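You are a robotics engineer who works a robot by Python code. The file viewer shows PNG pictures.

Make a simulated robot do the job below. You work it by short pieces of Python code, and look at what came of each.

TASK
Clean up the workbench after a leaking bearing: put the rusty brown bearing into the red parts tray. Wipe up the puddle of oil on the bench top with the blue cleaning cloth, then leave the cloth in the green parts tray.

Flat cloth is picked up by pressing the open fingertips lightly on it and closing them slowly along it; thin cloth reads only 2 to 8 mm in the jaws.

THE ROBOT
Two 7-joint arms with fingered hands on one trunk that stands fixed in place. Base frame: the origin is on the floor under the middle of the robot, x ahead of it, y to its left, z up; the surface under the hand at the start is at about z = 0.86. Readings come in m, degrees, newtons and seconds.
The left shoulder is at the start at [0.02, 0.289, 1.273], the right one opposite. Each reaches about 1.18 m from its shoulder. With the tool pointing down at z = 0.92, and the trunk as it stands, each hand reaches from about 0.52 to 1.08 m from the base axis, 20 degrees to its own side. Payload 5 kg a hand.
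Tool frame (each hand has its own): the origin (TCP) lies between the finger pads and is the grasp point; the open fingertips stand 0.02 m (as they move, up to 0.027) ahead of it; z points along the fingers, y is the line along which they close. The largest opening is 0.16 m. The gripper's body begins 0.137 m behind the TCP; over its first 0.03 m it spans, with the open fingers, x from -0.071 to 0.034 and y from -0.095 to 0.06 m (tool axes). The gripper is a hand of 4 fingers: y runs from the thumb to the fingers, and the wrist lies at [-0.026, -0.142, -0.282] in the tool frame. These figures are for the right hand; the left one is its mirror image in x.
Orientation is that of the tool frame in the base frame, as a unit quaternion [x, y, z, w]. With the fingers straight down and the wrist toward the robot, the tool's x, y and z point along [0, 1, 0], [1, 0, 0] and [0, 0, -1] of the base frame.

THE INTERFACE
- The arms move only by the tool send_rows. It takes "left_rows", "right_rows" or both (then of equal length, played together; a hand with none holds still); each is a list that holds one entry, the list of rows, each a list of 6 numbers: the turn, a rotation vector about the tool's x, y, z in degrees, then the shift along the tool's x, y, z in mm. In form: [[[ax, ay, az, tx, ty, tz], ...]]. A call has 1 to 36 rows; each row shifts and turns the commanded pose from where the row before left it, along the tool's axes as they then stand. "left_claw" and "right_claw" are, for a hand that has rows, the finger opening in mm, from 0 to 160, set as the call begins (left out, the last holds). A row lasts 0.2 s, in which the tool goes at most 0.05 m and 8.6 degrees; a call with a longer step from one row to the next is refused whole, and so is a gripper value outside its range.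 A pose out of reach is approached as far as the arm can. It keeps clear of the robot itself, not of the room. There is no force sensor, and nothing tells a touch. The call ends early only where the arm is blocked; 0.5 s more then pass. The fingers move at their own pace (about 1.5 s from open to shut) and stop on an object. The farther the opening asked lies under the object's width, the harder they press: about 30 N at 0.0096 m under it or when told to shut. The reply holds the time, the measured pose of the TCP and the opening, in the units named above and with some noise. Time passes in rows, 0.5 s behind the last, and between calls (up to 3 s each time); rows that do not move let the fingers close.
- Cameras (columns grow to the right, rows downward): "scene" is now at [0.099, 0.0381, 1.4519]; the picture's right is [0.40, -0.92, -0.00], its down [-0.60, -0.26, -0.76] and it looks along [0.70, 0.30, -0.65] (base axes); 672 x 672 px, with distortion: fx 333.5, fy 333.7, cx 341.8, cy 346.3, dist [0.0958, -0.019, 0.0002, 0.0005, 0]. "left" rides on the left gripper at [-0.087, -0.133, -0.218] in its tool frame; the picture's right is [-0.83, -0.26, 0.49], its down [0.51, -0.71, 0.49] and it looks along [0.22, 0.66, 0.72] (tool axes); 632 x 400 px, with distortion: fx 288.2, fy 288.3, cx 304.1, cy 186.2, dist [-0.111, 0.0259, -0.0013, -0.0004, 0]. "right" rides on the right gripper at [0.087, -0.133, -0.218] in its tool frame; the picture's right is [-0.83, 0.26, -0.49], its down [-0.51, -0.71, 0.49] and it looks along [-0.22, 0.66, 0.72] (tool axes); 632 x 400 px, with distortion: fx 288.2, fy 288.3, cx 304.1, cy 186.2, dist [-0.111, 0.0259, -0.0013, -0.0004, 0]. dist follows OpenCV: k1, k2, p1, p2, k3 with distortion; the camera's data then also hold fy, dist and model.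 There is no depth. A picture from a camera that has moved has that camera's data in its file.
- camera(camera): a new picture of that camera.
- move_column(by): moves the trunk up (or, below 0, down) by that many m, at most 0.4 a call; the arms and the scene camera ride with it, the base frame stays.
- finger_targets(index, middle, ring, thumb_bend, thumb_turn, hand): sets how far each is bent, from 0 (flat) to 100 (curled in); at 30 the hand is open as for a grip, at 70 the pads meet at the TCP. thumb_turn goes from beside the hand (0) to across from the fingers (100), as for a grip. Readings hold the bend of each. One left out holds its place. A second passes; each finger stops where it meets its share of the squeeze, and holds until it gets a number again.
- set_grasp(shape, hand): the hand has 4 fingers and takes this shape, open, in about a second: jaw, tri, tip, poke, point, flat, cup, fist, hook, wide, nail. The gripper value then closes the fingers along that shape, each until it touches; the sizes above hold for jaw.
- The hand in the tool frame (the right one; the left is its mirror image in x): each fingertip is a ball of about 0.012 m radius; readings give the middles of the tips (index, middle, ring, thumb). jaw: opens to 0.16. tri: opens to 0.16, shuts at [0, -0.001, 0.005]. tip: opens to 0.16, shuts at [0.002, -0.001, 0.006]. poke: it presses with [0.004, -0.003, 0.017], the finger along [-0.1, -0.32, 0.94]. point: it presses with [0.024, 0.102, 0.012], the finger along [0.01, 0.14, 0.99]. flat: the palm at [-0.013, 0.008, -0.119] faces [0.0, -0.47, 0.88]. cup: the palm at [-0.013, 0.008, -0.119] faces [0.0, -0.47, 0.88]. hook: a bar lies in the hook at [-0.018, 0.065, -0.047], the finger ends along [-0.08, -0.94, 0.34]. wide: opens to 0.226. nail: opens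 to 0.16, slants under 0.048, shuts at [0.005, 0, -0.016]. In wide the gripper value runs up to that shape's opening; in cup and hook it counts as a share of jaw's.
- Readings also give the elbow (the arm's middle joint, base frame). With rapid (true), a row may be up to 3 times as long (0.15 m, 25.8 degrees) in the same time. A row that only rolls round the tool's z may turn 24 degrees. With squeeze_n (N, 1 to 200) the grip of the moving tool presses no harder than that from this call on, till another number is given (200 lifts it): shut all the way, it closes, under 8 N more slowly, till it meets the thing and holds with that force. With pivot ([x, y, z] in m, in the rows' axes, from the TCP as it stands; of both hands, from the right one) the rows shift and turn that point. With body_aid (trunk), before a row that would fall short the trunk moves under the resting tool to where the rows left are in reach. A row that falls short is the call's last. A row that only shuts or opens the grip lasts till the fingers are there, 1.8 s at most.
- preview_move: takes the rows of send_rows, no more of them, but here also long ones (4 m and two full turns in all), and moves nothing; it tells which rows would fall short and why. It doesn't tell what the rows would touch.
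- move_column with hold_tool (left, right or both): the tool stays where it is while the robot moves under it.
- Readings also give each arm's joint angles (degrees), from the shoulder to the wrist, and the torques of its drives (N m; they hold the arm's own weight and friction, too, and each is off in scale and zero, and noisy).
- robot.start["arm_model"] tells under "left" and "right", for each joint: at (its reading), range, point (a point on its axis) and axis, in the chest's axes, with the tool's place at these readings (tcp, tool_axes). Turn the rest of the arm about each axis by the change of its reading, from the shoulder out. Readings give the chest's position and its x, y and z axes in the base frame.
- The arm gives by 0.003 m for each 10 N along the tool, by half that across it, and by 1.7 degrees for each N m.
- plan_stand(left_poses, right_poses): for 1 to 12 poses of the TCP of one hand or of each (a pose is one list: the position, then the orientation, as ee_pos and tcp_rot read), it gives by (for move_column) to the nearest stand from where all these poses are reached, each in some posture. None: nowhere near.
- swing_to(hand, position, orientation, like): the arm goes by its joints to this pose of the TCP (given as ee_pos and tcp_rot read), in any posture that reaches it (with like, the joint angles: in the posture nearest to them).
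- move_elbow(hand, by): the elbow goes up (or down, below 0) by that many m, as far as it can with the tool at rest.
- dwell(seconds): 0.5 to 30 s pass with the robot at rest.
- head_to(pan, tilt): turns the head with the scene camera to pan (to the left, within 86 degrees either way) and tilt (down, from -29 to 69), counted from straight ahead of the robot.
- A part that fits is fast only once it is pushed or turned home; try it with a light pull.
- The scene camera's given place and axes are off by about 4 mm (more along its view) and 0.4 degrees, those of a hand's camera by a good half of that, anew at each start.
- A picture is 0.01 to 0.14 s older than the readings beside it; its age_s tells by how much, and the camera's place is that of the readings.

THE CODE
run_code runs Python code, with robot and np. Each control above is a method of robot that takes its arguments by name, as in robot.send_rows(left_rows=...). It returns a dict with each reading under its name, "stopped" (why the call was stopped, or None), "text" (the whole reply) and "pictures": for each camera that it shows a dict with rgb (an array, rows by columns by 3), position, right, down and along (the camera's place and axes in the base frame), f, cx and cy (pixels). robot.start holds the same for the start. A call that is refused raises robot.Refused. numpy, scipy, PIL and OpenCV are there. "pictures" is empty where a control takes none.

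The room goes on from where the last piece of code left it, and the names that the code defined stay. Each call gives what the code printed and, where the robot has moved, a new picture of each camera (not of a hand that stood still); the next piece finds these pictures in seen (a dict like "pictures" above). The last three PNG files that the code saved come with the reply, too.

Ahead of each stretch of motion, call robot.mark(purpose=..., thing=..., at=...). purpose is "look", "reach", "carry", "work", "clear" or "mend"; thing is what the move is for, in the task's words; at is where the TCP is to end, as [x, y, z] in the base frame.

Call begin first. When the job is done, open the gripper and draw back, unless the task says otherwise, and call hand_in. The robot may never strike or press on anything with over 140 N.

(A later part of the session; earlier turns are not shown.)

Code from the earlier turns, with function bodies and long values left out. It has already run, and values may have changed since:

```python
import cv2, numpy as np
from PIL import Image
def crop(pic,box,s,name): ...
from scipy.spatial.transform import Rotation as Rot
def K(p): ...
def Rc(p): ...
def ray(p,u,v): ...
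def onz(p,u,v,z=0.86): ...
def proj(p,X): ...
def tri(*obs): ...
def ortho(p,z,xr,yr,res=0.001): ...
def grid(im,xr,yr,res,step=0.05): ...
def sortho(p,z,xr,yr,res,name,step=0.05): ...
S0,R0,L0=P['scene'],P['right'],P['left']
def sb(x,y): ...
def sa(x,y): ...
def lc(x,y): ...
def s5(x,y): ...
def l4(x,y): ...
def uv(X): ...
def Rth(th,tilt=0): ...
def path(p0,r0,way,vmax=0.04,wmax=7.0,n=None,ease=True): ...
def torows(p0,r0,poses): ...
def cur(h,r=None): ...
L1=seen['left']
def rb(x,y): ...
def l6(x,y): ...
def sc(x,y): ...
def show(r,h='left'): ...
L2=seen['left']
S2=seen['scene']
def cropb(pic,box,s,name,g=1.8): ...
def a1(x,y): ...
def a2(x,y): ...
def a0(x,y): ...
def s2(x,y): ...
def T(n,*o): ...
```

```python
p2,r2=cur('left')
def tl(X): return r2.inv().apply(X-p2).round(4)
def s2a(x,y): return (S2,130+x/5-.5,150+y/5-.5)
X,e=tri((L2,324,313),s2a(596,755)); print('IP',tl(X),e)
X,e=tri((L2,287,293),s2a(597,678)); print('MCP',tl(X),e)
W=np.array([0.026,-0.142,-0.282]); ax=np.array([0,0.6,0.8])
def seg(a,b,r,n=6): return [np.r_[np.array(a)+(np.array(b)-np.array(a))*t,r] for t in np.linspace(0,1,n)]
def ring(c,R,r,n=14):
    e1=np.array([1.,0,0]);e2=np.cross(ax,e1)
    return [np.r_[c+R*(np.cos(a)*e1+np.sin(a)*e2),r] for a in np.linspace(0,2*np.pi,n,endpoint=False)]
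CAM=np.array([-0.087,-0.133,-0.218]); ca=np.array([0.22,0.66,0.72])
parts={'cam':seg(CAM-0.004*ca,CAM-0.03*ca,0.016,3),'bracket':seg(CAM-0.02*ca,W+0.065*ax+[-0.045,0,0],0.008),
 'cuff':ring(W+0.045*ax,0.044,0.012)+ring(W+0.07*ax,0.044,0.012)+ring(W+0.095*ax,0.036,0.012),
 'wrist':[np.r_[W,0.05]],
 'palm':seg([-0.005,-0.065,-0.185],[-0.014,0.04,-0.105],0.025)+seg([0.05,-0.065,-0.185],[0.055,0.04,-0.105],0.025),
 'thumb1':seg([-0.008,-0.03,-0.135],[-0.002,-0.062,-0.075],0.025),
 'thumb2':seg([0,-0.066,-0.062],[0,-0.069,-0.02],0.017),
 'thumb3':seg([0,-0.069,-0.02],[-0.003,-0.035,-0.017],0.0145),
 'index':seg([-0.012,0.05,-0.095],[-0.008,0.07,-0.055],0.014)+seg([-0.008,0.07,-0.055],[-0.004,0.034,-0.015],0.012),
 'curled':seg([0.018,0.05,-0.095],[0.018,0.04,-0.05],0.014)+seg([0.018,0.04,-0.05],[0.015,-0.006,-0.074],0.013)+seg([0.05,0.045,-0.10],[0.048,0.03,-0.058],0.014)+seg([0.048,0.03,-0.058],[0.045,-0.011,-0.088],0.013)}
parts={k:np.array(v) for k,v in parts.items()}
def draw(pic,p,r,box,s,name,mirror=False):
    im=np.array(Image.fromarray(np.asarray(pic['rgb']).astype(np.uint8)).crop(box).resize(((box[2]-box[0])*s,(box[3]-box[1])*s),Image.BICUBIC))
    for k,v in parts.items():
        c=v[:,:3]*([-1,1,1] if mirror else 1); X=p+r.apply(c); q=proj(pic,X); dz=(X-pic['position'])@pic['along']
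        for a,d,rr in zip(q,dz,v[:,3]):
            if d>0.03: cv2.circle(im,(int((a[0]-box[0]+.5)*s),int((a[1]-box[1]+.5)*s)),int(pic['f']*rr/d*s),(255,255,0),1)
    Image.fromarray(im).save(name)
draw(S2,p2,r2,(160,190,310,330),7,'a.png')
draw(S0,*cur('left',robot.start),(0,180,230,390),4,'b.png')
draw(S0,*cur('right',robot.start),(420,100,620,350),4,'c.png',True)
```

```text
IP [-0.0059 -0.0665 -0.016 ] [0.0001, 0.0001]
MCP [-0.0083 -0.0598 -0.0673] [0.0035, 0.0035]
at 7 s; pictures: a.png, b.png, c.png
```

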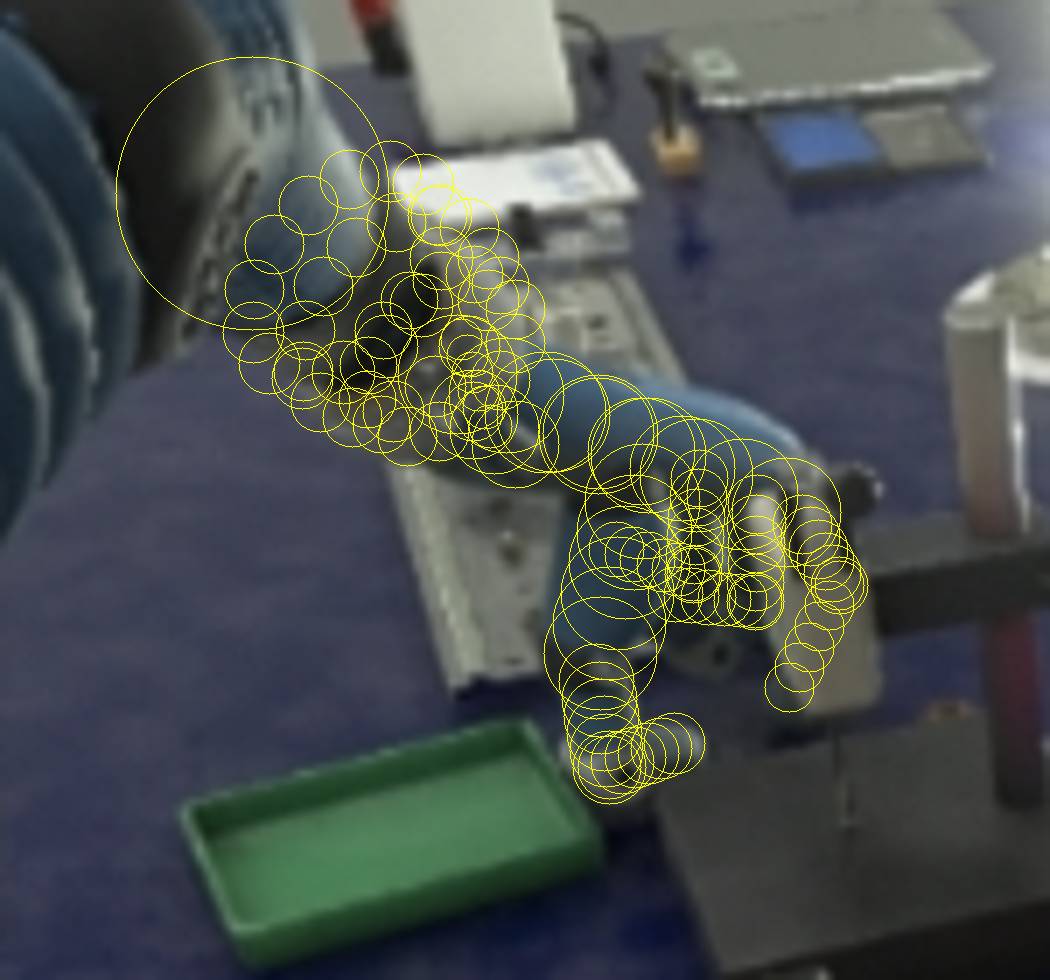

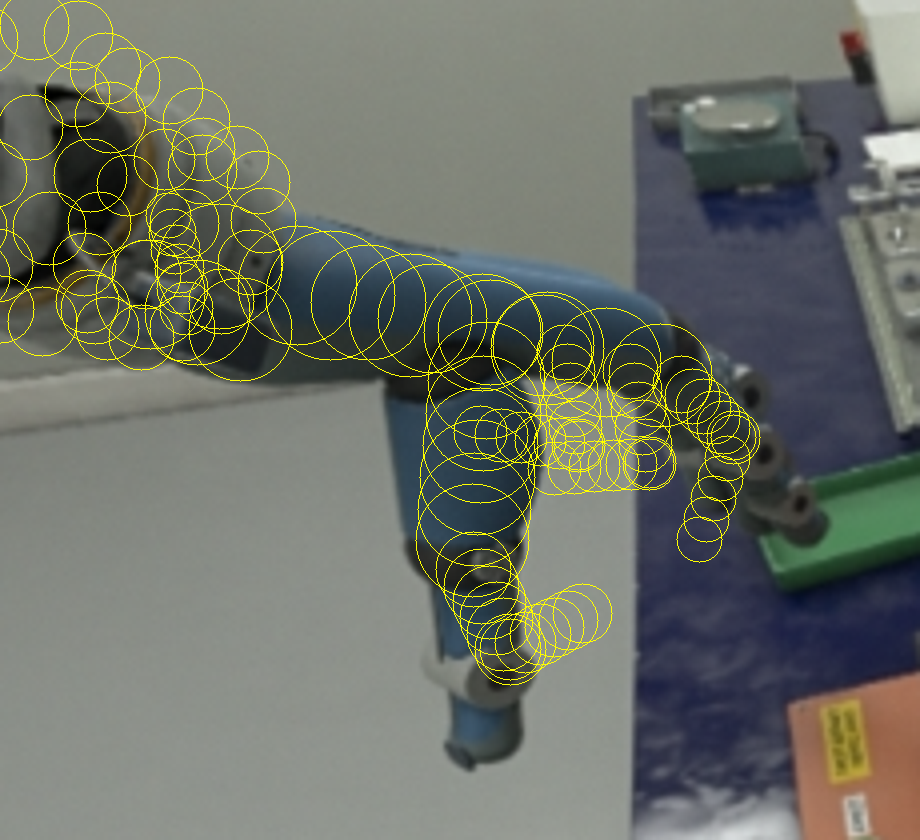

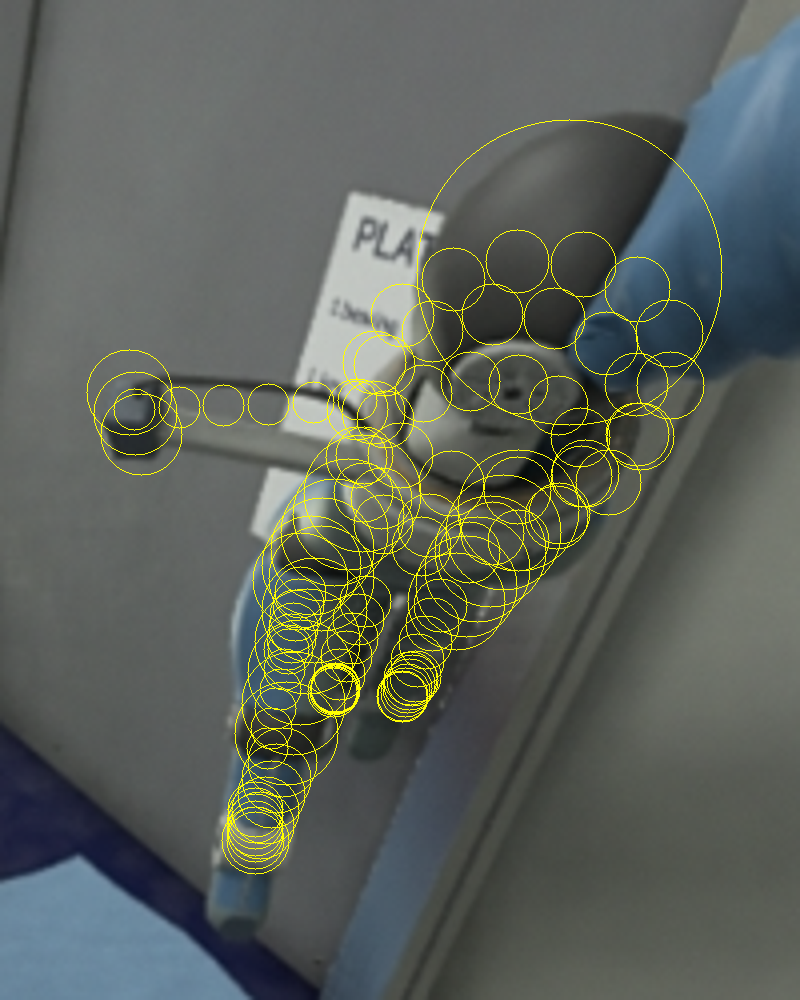

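```python
parts['bracket']=np.array(seg(CAM-0.012*ca,W+0.092*ax+[-0.04,-0.01,0],0.009))
parts['cuff']=np.array(ring(W+0.062*ax,0.040,0.012)+ring(W+0.08*ax,0.040,0.012)+ring(W+0.10*ax,0.034,0.012))
parts['thumb1']=np.array(seg([-0.008,-0.045,-0.135],[-0.004,-0.06,-0.08],0.027))
boxes={'base':([0.855,-0.288,0.85],[1.008,-0.109,0.894]),'head':([0.893,-0.196,0.97],[0.966,-0.160,1.046]),
 'cap':([0.917,-0.19,1.04],[0.945,-0.166,1.07]),'posts':([0.89,-0.196,1.04],[0.908,-0.160,1.078]),
 'lever1':([0.855,-0.185,1.07],[0.90,-0.171,1.092]),'lever2':([0.815,-0.191,1.08],[0.856,-0.167,1.112]),
 'arm':([0.912,-0.278,0.985],[0.95,-0.196,1.03]),'col':([0.918,-0.268,0.89],[0.944,-0.242,1.11]),
 'cable':([0.86,-0.32,0.86],[0.935,-0.275,1.02]),
 'fixture':([1.166,-0.20,0.85],[1.6,-0.035,0.875]),
 'machine':([0.585,-0.152,0.85],[0.768,0.057,0.93]),'guard':([0.612,-0.135,0.9],[0.74,-0.018,1.005]),
 'panel':([0.52,-0.75,0.85],[2,-0.675,2.0]),'gbox':([1.03,-0.68,0.85],[1.10,-0.585,1.0]),'lamp':([1.03,-0.62,0.95],[1.12,-0.50,2.0])}
def UV(X): X=np.atleast_2d(X); return np.stack([(X[:,0]+X[:,1])/2**.5,(X[:,1]-X[:,0])/2**.5,X[:,2]],1)
def clear(p,r,parts=parts,skip=()):
    out=[]
    for k,v in parts.items():
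        U=UV(p+r.apply(v[:,:3]))
        for b,(lo,hi) in boxes.items():
            if b in skip: continue
            d=np.linalg.norm(np.maximum(np.maximum(np.array(lo)-U,U-np.array(hi)),0),axis=1)-v[:,3]
            out.append((round(float(d.min()),3),k,b))
    return sorted(out)
SH=np.array([0.0238,0.2897,1.275])
def RR(th,phi=0,psi=0): return Rth(th)*Rot.from_euler('y',phi,degrees=True)*Rot.from_euler('x',psi,degrees=True)
print('now',clear(p2,r2)[:4],np.linalg.norm(p2+r2.apply(W)-SH))
B=np.array([0.9305,0.568,0.858])
mid=np.array([-0.0035,-0.0006,-0.016])
res=[]
for th in range(-70,100,5):
  for phi in range(-40,41,5):
    r=RR(th,phi); p=B+[0,0,0.015]-r.apply(mid)
    w=p+r.apply(W); d=np.linalg.norm(w-SH); dh=np.linalg.norm((w-SH)[:2])
    if dh<0.855:
        c=clear(p,r); res.append((c[0][0],th,phi,round(d,3),round(dh,3),c[:3]))
res.sort(reverse=True)
for x in res[:25]: print(x)
```

```text
now [(0.018, 'thumb2', 'base'), (0.021, 'thumb3', 'base'), (0.03, 'thumb1', 'base'), (0.039, 'curled', 'fixture')] 0.8433692386962532
(0.021, -55, 20, np.float64(0.864), np.float64(0.853), [(0.021, 'palm', 'head'), (0.023, 'bracket', 'head'), (0.024, 'cuff', 'head')])
(0.015, -65, 25, np.float64(0.867), np.float64(0.854), [(0.015, 'index', 'base'), (0.02, 'palm', 'head'), (0.025, 'cuff', 'head')])
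(0.014, -60, 25, np.float64(0.855), np.float64(0.842), [(0.014, 'palm', 'head'), (0.016, 'cuff', 'head'), (0.02, 'index', 'base')])
(0.011, -45, 15, np.float64(0.864), np.float64(0.853), [(0.011, 'bracket', 'head'), (0.023, 'cam', 'head'), (0.023, 'palm', 'head')])
(0.011, -50, 20, np.float64(0.854), np.float64(0.842), [(0.011, 'bracket', 'head'), (0.015, 'cuff', 'head'), (0.015, 'palm', 'head')])
(0.009, -65, 30, np.float64(0.847), np.float64(0.832), [(0.009, 'palm', 'head'), (0.012, 'cuff', 'head'), (0.013, 'index', 'base')])
(0.008, -55, 25, np.float64(0.844), np.float64(0.83), [(0.008, 'palm', 'head'), (0.009, 'cuff', 'head'), (0.016, 'bracket', 'head')])
(0.008, -70, 30, np.float64(0.859), np.float64(0.845), [(0.008, 'index', 'base'), (0.013, 'palm', 'head'), (0.023, 'cuff', 'head')])
(0.004, -35, 10, np.float64(0.865), np.float64(0.854), [(0.004, 'cam', 'posts'), (0.005, 'cam', 'head'), (0.006, 'bracket', 'cap')])
(0.004, -40, 15, np.float64(0.854), np.float64(0.843), [(0.004, 'bracket', 'head'), (0.011, 'cam', 'head'), (0.011, 'cam', 'posts')])
(0.004, -70, 35, np.float64(0.841), np.float64(0.824), [(0.004, 'palm', 'head'), (0.006, 'index', 'base'), (0.009, 'cuff', 'head')])
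(0.002, -60, 30, np.float64(0.835), np.float64(0.82), [(0.002, 'cuff', 'head'), (0.002, 'palm', 'head'), (0.017, 'index', 'base')])
(0.0, -45, 20, np.float64(0.844), np.float64(0.832), [(0.0, 'bracket', 'head'), (0.008, 'cuff', 'head'), (0.009, 'palm', 'head')])
(-0.002, -10, -5, np.float64(0.865), np.float64(0.854), [(-0.002, 'cam', 'cap'), (-0.001, 'thumb2', 'base'), (0.001, 'thumb3', 'base')])
(-0.002, -50, 25, np.float64(0.834), np.float64(0.82), [(-0.002, 'cuff', 'head'), (0.002, 'palm', 'head'), (0.005, 'bracket', 'head')])
(-0.002, -65, 35, np.float64(0.828), np.float64(0.811), [(-0.002, 'palm', 'head'), (-0.0, 'cuff', 'head'), (0.011, 'index', 'base')])
(-0.003, -35, 15, np.float64(0.845), np.float64(0.834), [(-0.003, 'cam', 'posts'), (-0.002, 'cam', 'head'), (-0.001, 'bracket', 'cap')])
(-0.004, -10, 10, np.float64(0.827), np.float64(0.816), [(-0.004, 'thumb2', 'base'), (-0.003, 'cuff', 'head'), (0.0, 'thumb3', 'base')])
(-0.005, -55, 30, np.float64(0.824), np.float64(0.809), [(-0.005, 'palm', 'head'), (-0.004, 'cuff', 'head'), (0.008, 'cuff', 'cap')])
(-0.005, -70, 40, np.float64(0.824), np.float64(0.804), [(-0.005, 'palm', 'head'), (0.0, 'cuff', 'head'), (0.004, 'index', 'base')])
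(-0.006, -5, -5, np.float64(0.855), np.float64(0.843), [(-0.006, 'thumb2', 'base'), (-0.004, 'thumb3', 'base'), (-0.002, 'cam', 'lever1')])
(-0.006, -5, -10, np.float64(0.867), np.float64(0.855), [(-0.006, 'thumb2', 'base'), (-0.004, 'thumb3', 'base'), (0.003, 'cam', 'cap')])
(-0.006, -45, 25, np.float64(0.824), np.float64(0.811), [(-0.006, 'bracket', 'head'), (-0.006, 'cuff', 'head'), (-0.004, 'palm', 'head')])
(-0.007, -5, 5, np.float64(0.833), np.float64(0.822), [(-0.007, 'thumb2', 'base'), (-0.004, 'thumb3', 'base'), (0.001, 'cuff', 'head')])
(-0.007, -5, 0, np.float64(0.843), np.float64(0.832), [(-0.007, 'thumb2', 'base'), (-0.005, 'cam', 'posts'), (-0.004, 'thumb3', 'base')])
at 7 s; pictures: none, as the robot has not moved
```

```python
for th,phi,psi in [(-55,20,0),(-55,21,0),(-55,22,0),(-57,23,0),(-55,23,0),(-58,24,0),(-55,21,3),(-55,21,-3),(-60,25,0)]:
    r=RR(th,phi,psi); p=B+[0,0,0.015]-r.apply(mid)
    w=p+r.apply(W); d=np.linalg.norm(w-SH)
    way=[([0.875,0.65,0.895],RR(-25,6)),(p+[0,0,0.035],r),(p,r)]
    poses=path(p2,r2,way,vmax=0.03,wmax=6)
    pv=robot.preview_move(left_rows=[torows(p2,r2,poses)])
    print(th,phi,psi,round(d,4),clear(p,r)[:3],len(poses),min(clear(*q)[0] for q in poses),pv['text'].split('\n')[0][:170])
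```

```text
-55 20 0 0.8643 [(0.021, 'palm', 'head'), (0.023, 'bracket', 'head'), (0.024, 'cuff', 'head')] 11 (0.021, 'palm', 'head') left hand would fall short: row 11 (row 11: the arm is stretched; short by 0.013 m and 0.0 degrees; the last pose is in reach with the trunk moved by -0.05 m; with body_a
-55 21 0 0.86 [(0.019, 'palm', 'head'), (0.021, 'bracket', 'head'), (0.021, 'cuff', 'head')] 11 (0.019, 'palm', 'head') every row is in reach
-55 22 0 0.8559 [(0.016, 'palm', 'head'), (0.018, 'cuff', 'head'), (0.02, 'bracket', 'head')] 11 (0.016, 'palm', 'head') every row is in reach
-57 23 0 0.8561 [(0.016, 'palm', 'head'), (0.019, 'cuff', 'head'), (0.023, 'bracket', 'head')] 11 (0.016, 'palm', 'head') every row is in reach
-55 23 0 0.8518 [(0.013, 'palm', 'head'), (0.015, 'cuff', 'head'), (0.019, 'bracket', 'head')] 11 (0.013, 'palm', 'head') every row is in reach
-58 24 0 0.8542 [(0.015, 'palm', 'head'), (0.016, 'cuff', 'head'), (0.022, 'index', 'base')] 11 (0.015, 'palm', 'head') every row is in reach
-55 21 3 0.8591 [(0.012, 'bracket', 'head'), (0.016, 'palm', 'head'), (0.018, 'cuff', 'head')] 11 (0.012, 'bracket', 'head') every row is in reach
-55 21 -3 0.8617 [(0.021, 'palm', 'head'), (0.024, 'cuff', 'head'), (0.025, 'index', 'base')] 11 (0.021, 'palm', 'head') every row is in reach
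-60 25 0 0.8547 [(0.014, 'palm', 'head'), (0.016, 'cuff', 'head'), (0.02, 'index', 'base')] 12 (0.014, 'palm', 'head') every row is in reach
at 7 s; pictures: scene
```

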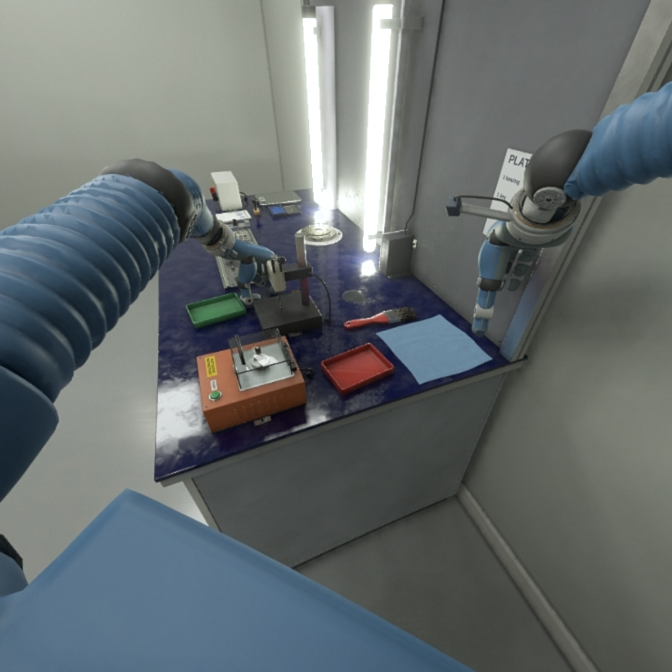

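```python
rg=RR(-56,22,-1); pg=B+[0,0,0.015]-rg.apply(mid)
way=[([0.876,0.648,0.888],RR(-27,6)),([0.905,0.61,0.895],RR(-50,18,-1)),(pg+[0,0,0.024],rg)]
poses=path(p2,r2,way,vmax=0.025,wmax=6)
print(pg,len(poses),[clear(*q)[0] for q in poses],clear(pg,rg)[:4])
pv=robot.preview_move(left_rows=[torows(p2,r2,poses+[(pg-[0,0,0.003],rg)])])['text']; print(pv)
assert pv.startswith('every row')
robot.mark(purpose='mend',thing='rusty brown bearing',at=(pg+[0,0,0.024]).round(4).tolist())
last=robot.send_rows(left_rows=[torows(p2,r2,poses)],left_claw=46)
show(last); print(last['chest position'])
```

```text
[0.93864696 0.57243475 0.85948815] 11 [(0.021, 'thumb2', 'base'), (0.025, 'thumb2', 'base'), (0.032, 'thumb2', 'base'), (0.036, 'thumb2', 'base'), (0.04, 'thumb2', 'base'), (0.04, 'palm', 'head'), (0.033, 'palm', 'head'), (0.027, 'palm', 'head'), (0.022, 'palm', 'head'), (0.02, 'palm', 'head'), (0.019, 'palm', 'head')] [(0.018, 'palm', 'head'), (0.021, 'cuff', 'head'), (0.024, 'index', 'base'), (0.026, 'bracket', 'head')]
every row is in reach
left fingertips at the last pose, as now bent (base frame): [[0.95, 0.539, 0.868], [0.924, 0.571, 0.929], [0.94, 0.587, 0.952], [0.912, 0.596, 0.869]]
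None 9.5 [0.9394, 0.5724, 0.8813] [0.941, 0.282, 0.183, -0.048] w 0.0475 [68.0, 93.0, 95.0, 43.0, 100.0]
 tips [[-0.0039, 0.0354, -0.0145], [0.0152, -0.0061, -0.0736], [0.0448, -0.011, -0.0877], [-0.0028, -0.0366, -0.017]]
 q [95.4, 18.5, -28.9, 30.1, -103.5, 56.5, 60.1]  tq [60.51, -0.81, -2.27, -18.91, 3.39, 0.08, 0.32] elbow [0.4398, 0.4441, 1.2836]
[0.0129, 0.0039, 1.2749]
at 10 s; pictures: scene, left
```

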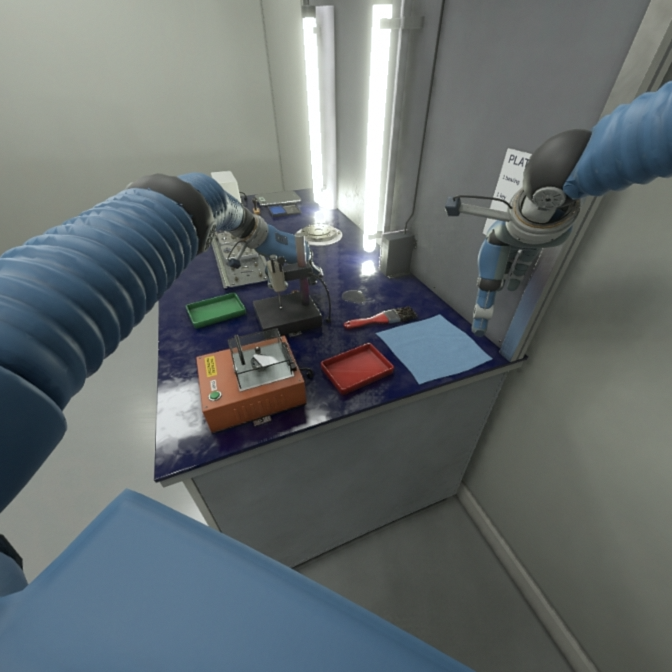

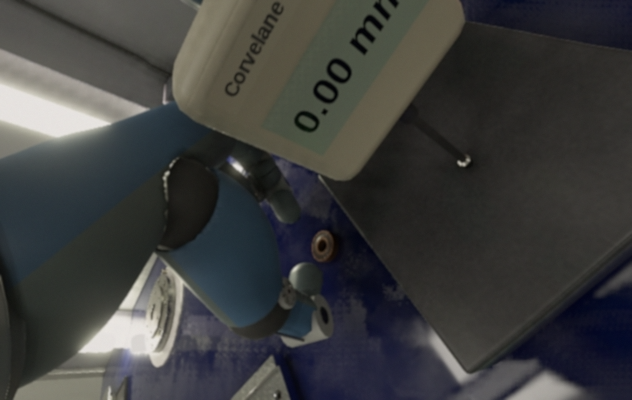

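```python
L3=seen['left'];S3=seen['scene']
cropb(L3,(260,180,360,320),8,'a.png',1.6)
cropb(S3,(210,210,350,340),7,'b.png',1.1)
sortho(L3,0.865,(0.88,0.98),(0.52,0.62),0.0001,'c.png',0.01)
p3,r3=cur('left'); tips=p3+r3.apply(np.array(last['left_fingertips'])); print(tips[[0,3]].round(4),tips[[0,3]].mean(0).round(4))
print(onz(L3,322,245.5,0.865),tri((L3,322,245.5),(L2,334,151.5)))
print(tri((L3,464,162),a2(452,570),a1(366,683)))
```

```text
[[0.9512 0.538  0.8938]
 [0.9118 0.5983 0.8956]] [0.9315 0.5681 0.8947]
[0.93126142 0.56766945 0.865     ] (array([0.926 , 0.5684, 0.8698]), [0.0, 0.0])
(array([0.7843, 0.5317, 0.9055]), [0.0002, 0.0005, 0.0004])
at 10 s; pictures: a.png, b.png, c.png
```

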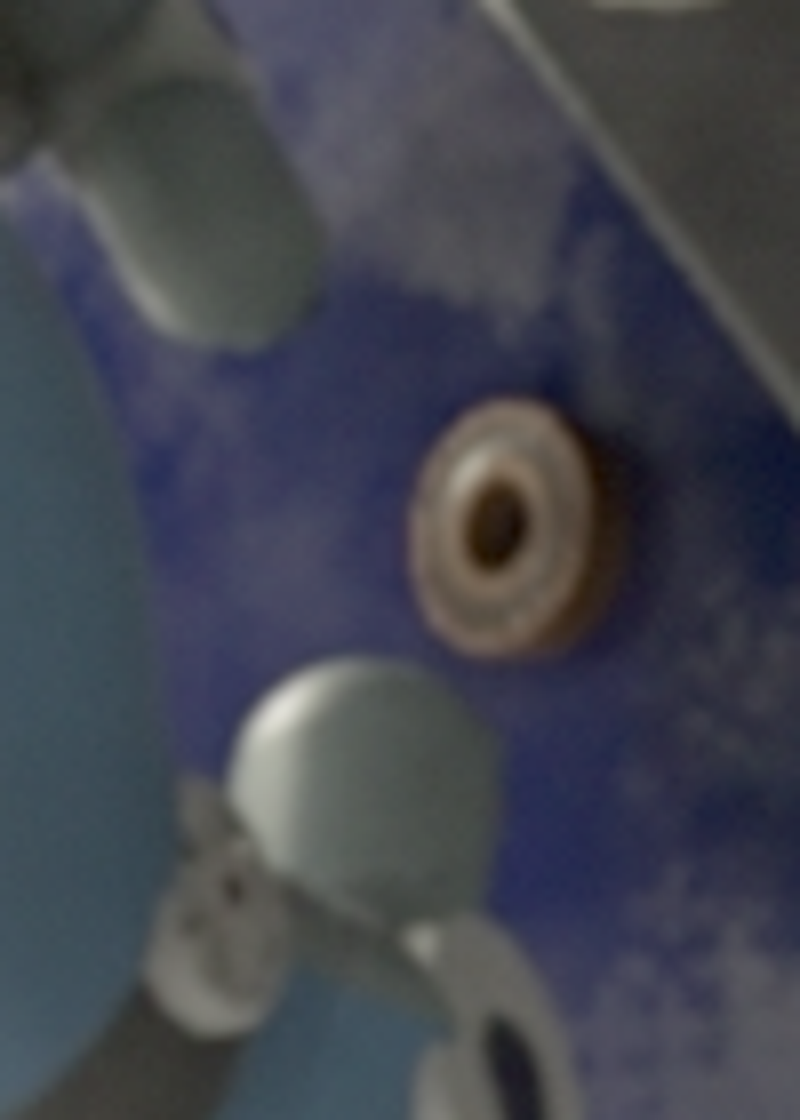

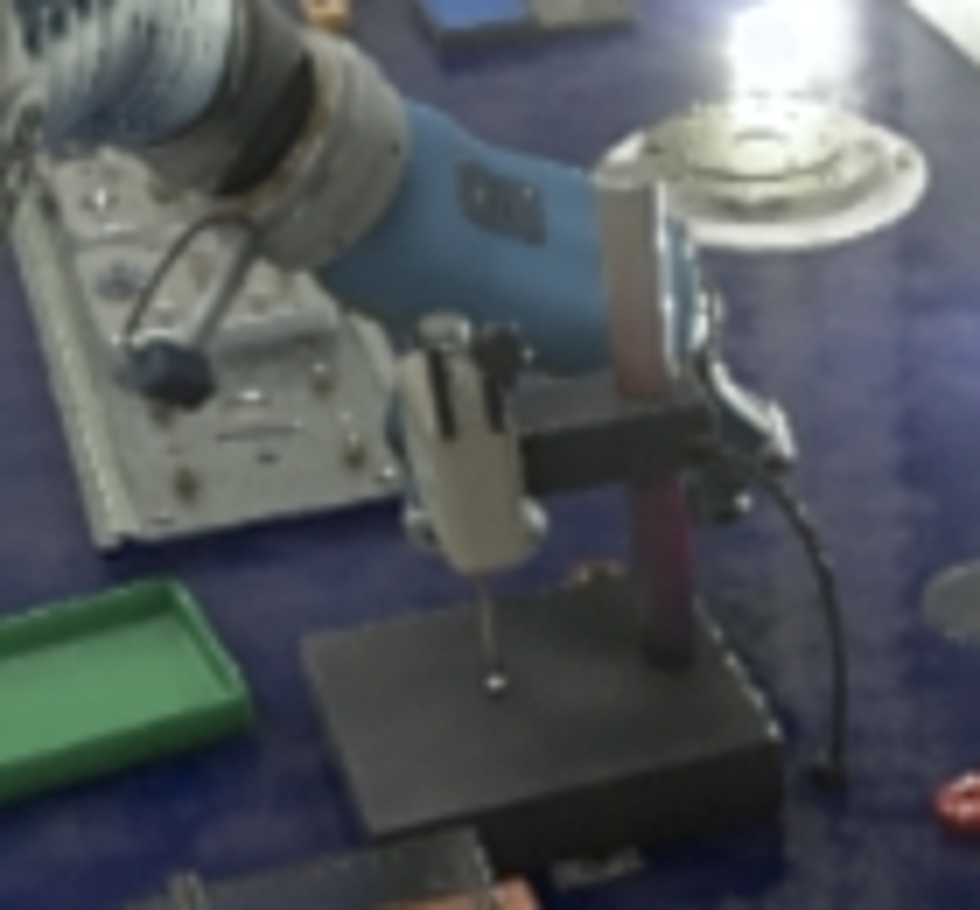

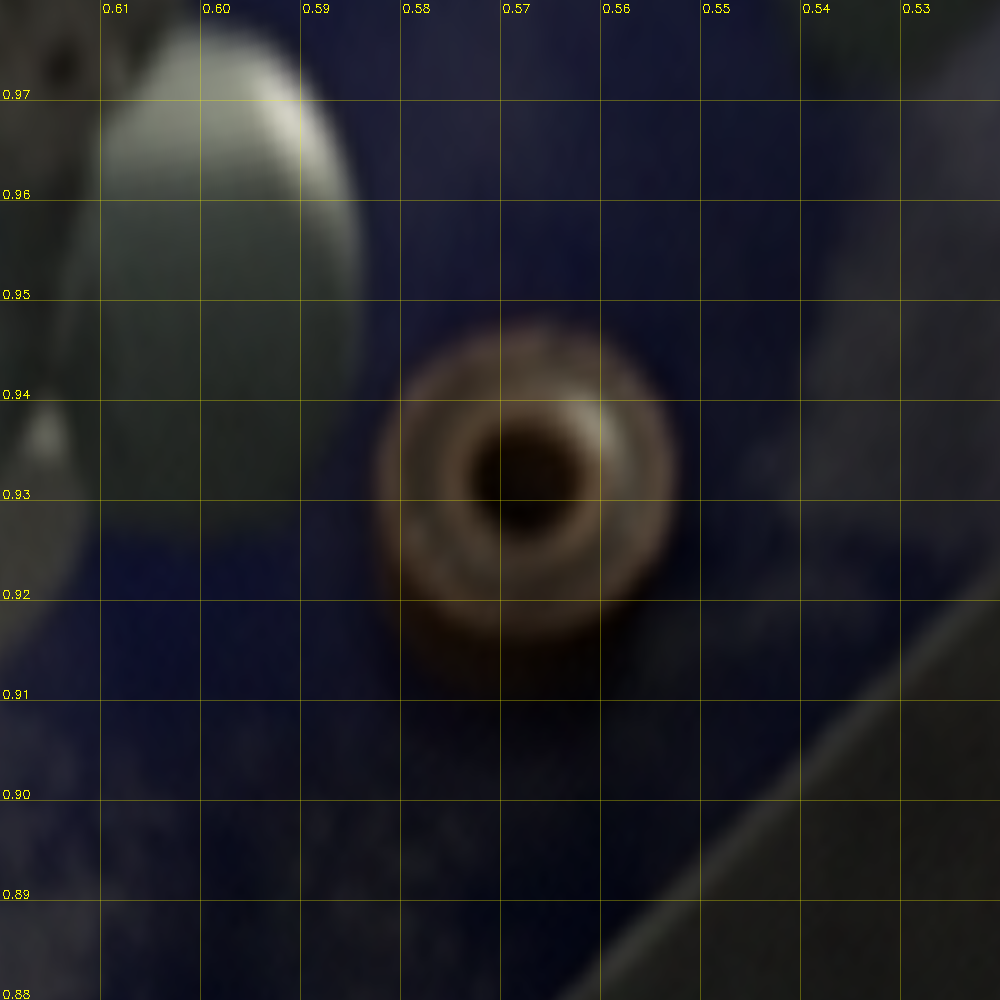

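```python
dl=np.array([-0.002,-0.001,-0.024])
robot.mark(purpose='reach',thing='rusty brown bearing',at=(p3+dl).round(4).tolist())
poses=[(p3+dl*[a,a,b],r3) for a,b in [(0.6,0.3),(1,0.6),(1,0.82),(1,1)]]
last=robot.send_rows(left_rows=[torows(p3,r3,poses)])
show(last); print(p3+dl,last['chest position'])
```

```text
None 10.7 [0.9379, 0.5716, 0.8614] [0.94, 0.283, 0.183, -0.046] w 0.0475 [69.0, 93.0, 95.0, 43.0, 100.0]
 tips [[-0.0047, 0.035, -0.0151], [0.0152, -0.0061, -0.0736], [0.0448, -0.011, -0.0877], [-0.0023, -0.0368, -0.0167]]
 q [92.8, 19.0, -28.4, 27.9, -102.6, 56.0, 59.9]  tq [54.36, -0.46, -2.1, -16.25, 2.64, 0.05, 0.37] elbow [0.4403, 0.4513, 1.2641]
[0.9374 0.5714 0.8573] [0.0103, 0.0032, 1.2752]
at 11 s; pictures: scene, left
```

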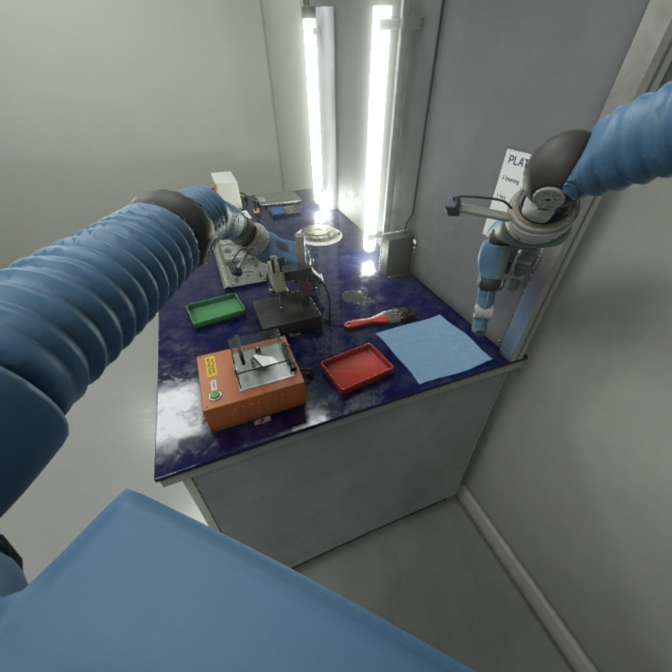

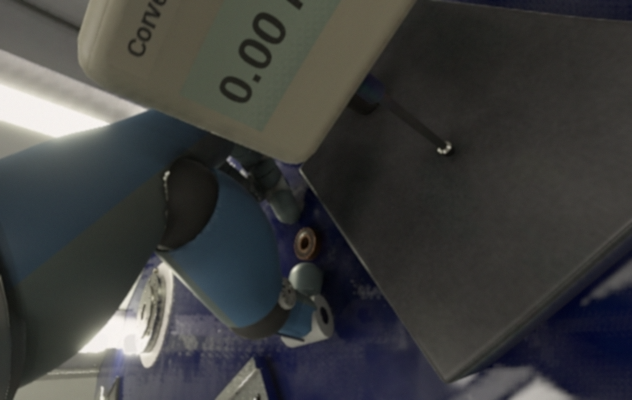

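```python
L4=seen['left']
p4,r4=cur('left'); tips=p4+r4.apply(np.array(last['left_fingertips'])); print(tips[[0,3]].round(4),tips[[0,3]].mean(0).round(4))
print([onz(L4,305,243,z).round(4) for z in (0.865,0.868,0.87)])
cropb(L4,(260,180,360,320),6,'a.png',1.6)
last=robot.send_rows(left_rows=[[[0,0,0,0,0,0]]],left_claw=0,squeeze_n=5)
show(last)
cropb(robot.camera(camera='left')['pictures']['left'],(260,180,360,320),6,'b.png',1.6)
```

```text
[[0.9487 0.5371 0.8743]
 [0.9106 0.598  0.8754]] [0.9296 0.5675 0.8749]
[array([0.9314, 0.5685, 0.865 ]), array([0.9277, 0.569 , 0.868 ]), array([0.9253, 0.5694, 0.87  ])]
None 11.6 [0.9398, 0.5704, 0.8606] [0.94, 0.283, 0.185, -0.043] w 0.034 [71.0, 93.0, 95.0, 44.0, 100.0]
 tips [[-0.0048, 0.0272, -0.0166], [0.0152, -0.0061, -0.0736], [0.0448, -0.011, -0.0877], [-0.0025, -0.0277, -0.0171]]
 q [92.5, 19.2, -28.3, 27.1, -102.4, 56.1, 60.2]  tq [52.41, 2.04, -2.91, -15.56, 1.95, -0.03, 0.38] elbow [0.4384, 0.4498, 1.2629]
at 12 s; pictures: scene, left, a.png, b.png
```

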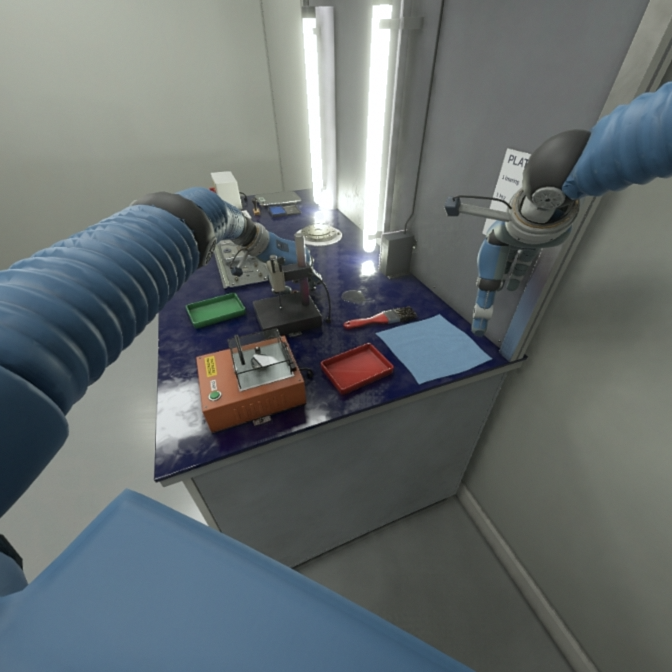

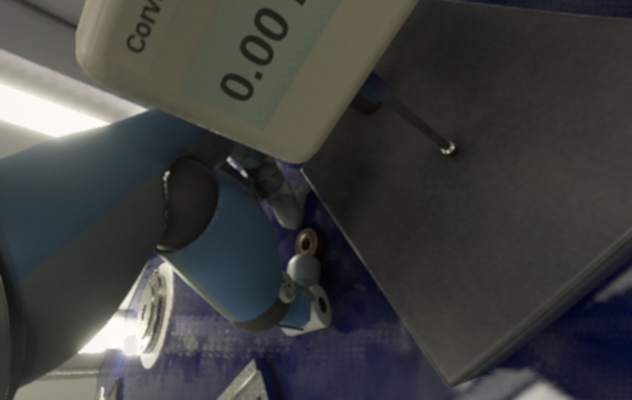

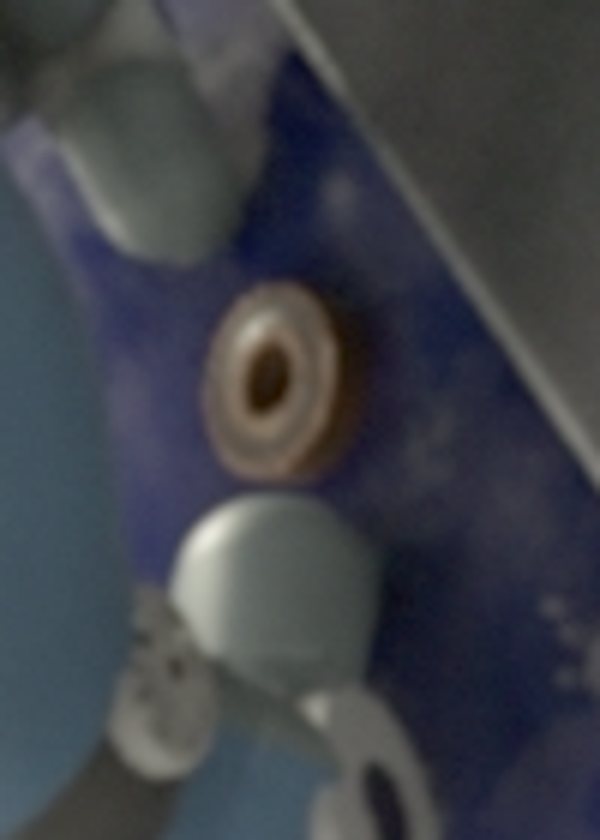

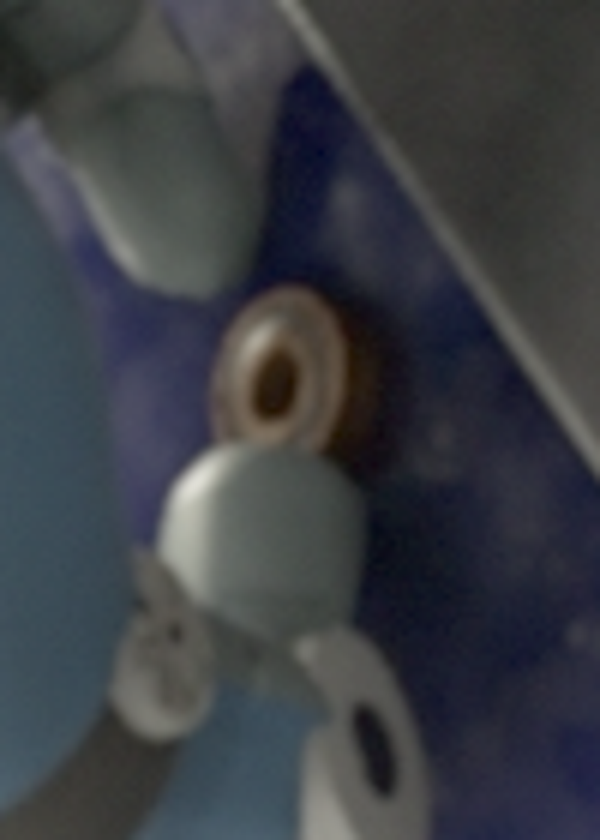

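```python
p4,r4=cur('left')
rows=torows(p4,r4,[(p4+[-0.0015,0.0005,0.0025],r4)]*4)
last=robot.send_rows(left_rows=[rows],left_claw=0,squeeze_n=5)
show(last)
cropb(robot.camera(camera='left')['pictures']['left'],(260,180,360,320),6,'b.png',1.6)
```

```text
None 13.1 [0.9367, 0.5702, 0.8618] [0.94, 0.283, 0.183, -0.045] w 0.0183 [73.0, 98.0, 100.0, 53.0, 100.0]
 tips [[-0.0061, 0.0205, -0.016], [0.0148, -0.0051, -0.0858], [0.0449, -0.01, -0.0989], [-0.0031, -0.0239, -0.0188]]
 q [93.5, 18.8, -28.4, 29.1, -102.4, 55.8, 59.2]  tq [54.87, -1.34, -1.99, -15.7, 2.7, 0.21, 0.37] elbow [0.4392, 0.449, 1.2733]
at 13 s; pictures: scene, left, b.png
```

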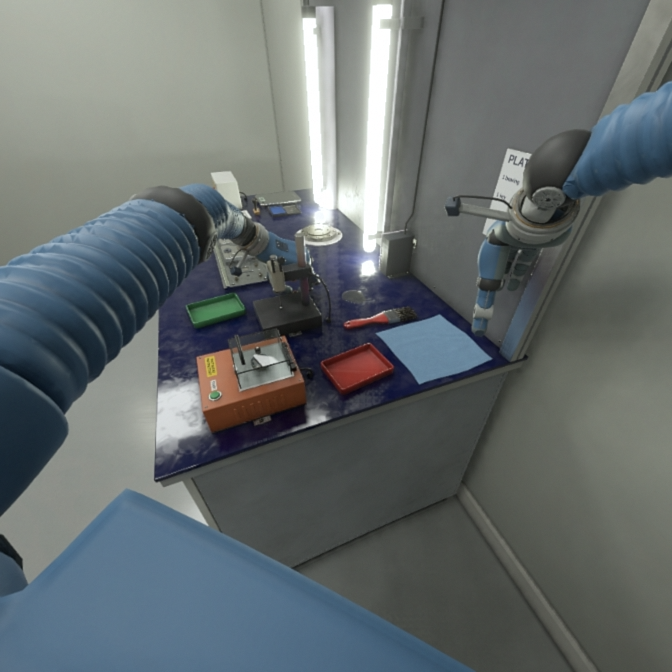

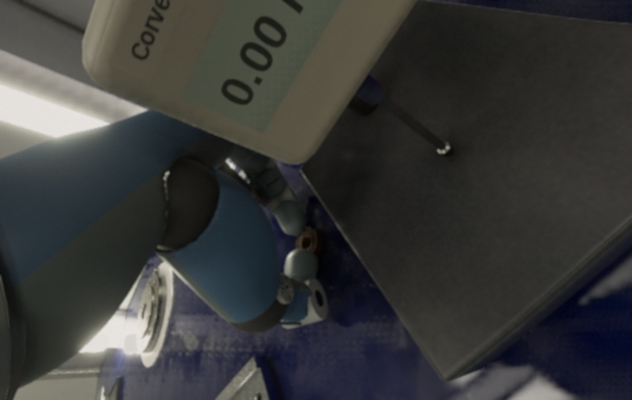

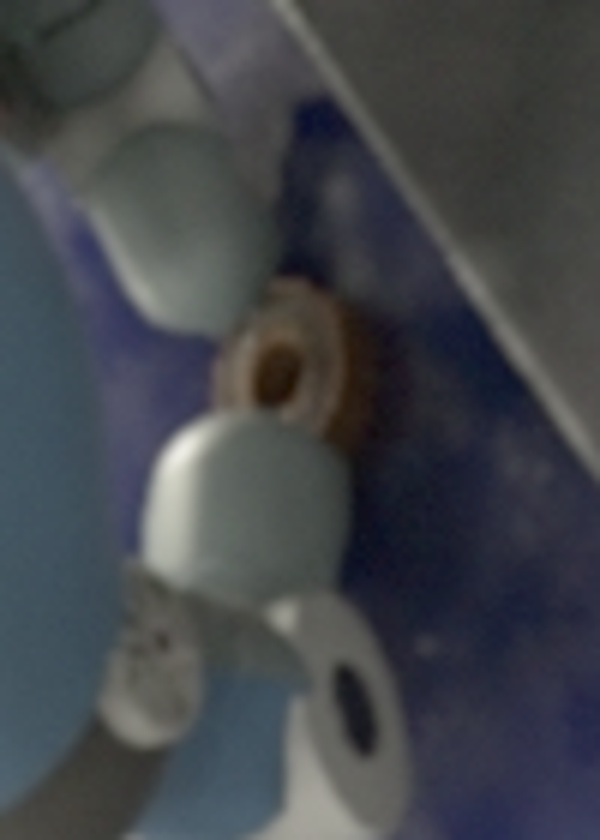

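```python
p4,r4=cur('left')
robot.mark(purpose='carry',thing='rusty brown bearing',at=(p4+[0,0,0.03]).round(4).tolist())
rows=torows(p4,r4,[(p4+[0,0,z],r4) for z in (0.006,0.014,0.022,0.030)])
last=robot.send_rows(left_rows=[rows])
show(last)
cropb(robot.camera(camera='left')['pictures']['left'],(260,180,360,320),6,'b.png',1.6)
```

```text
None 14.5 [0.9342, 0.571, 0.8891] [0.94, 0.283, 0.183, -0.045] w 0.0147 [73.0, 97.0, 99.0, 53.0, 100.0]
 tips [[-0.0062, 0.0186, -0.0147], [0.0152, -0.0051, -0.0835], [0.0443, -0.0092, -0.0958], [-0.0036, -0.023, -0.0167]]
 q [97.5, 17.9, -29.4, 33.6, -102.6, 56.4, 58.2]  tq [58.49, -2.53, -2.98, -18.73, 3.38, 0.22, 0.34] elbow [0.4411, 0.4411, 1.3016]
at 15 s; pictures: scene, left, b.png
```

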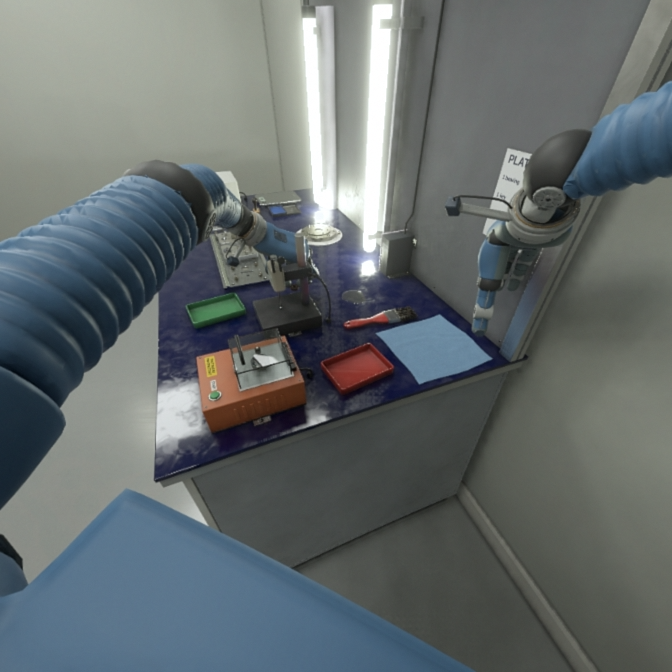

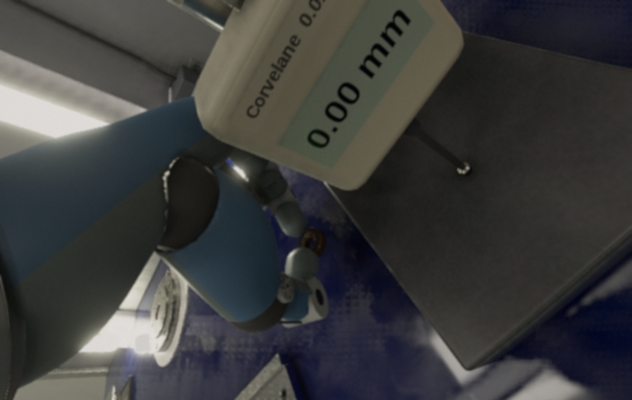

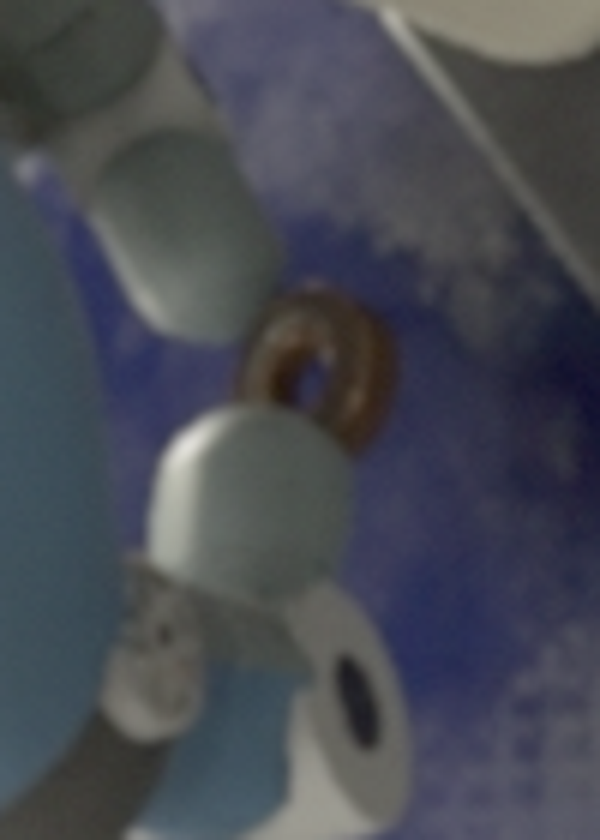

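```python
L5=seen['left']
p5,r5=cur('left')
way=[([0.905,0.612,0.889],RR(-50,18,-1)),([0.868,0.658,0.889],RR(-25,5)),]
poses=path(p5,r5,way,vmax=0.015,wmax=4)
print(len(poses),min(clear(*q)[0] for q in poses),clear(*poses[-1])[:3])
robot.mark(purpose='carry',thing='rusty brown bearing',at=[0.868,0.658,0.889])
last=robot.send_rows(left_rows=[torows(p5,r5,poses)])
show(last)
cropb(robot.camera(camera='left')['pictures']['left'],(260,180,360,320),6,'b.png',1.6)
cropb(robot.camera(camera='scene')['pictures']['scene'],(225,255,305,325),12,'a.png',1.2)
```

```text
12 (0.017, 'palm', 'head') [(0.037, 'thumb2', 'base'), (0.038, 'thumb3', 'base'), (0.059, 'thumb1', 'base')]
None 17.8 [0.8697, 0.658, 0.8911] [0.842, 0.537, 0.041, -0.026] w 0.0141 [73.0, 98.0, 99.0, 52.0, 100.0]
 tips [[-0.0062, 0.0186, -0.0147], [0.0148, -0.0055, -0.0856], [0.0453, -0.0093, -0.0976], [-0.0043, -0.0225, -0.0167]]
 q [101.1, 20.6, -35.3, 40.3, -104.3, 52.9, 88.6]  tq [56.32, -4.37, -5.18, -17.85, 2.98, -0.22, 0.23] elbow [0.4292, 0.4664, 1.3258]
at 18 s; pictures: scene, left, b.png, a.png
```

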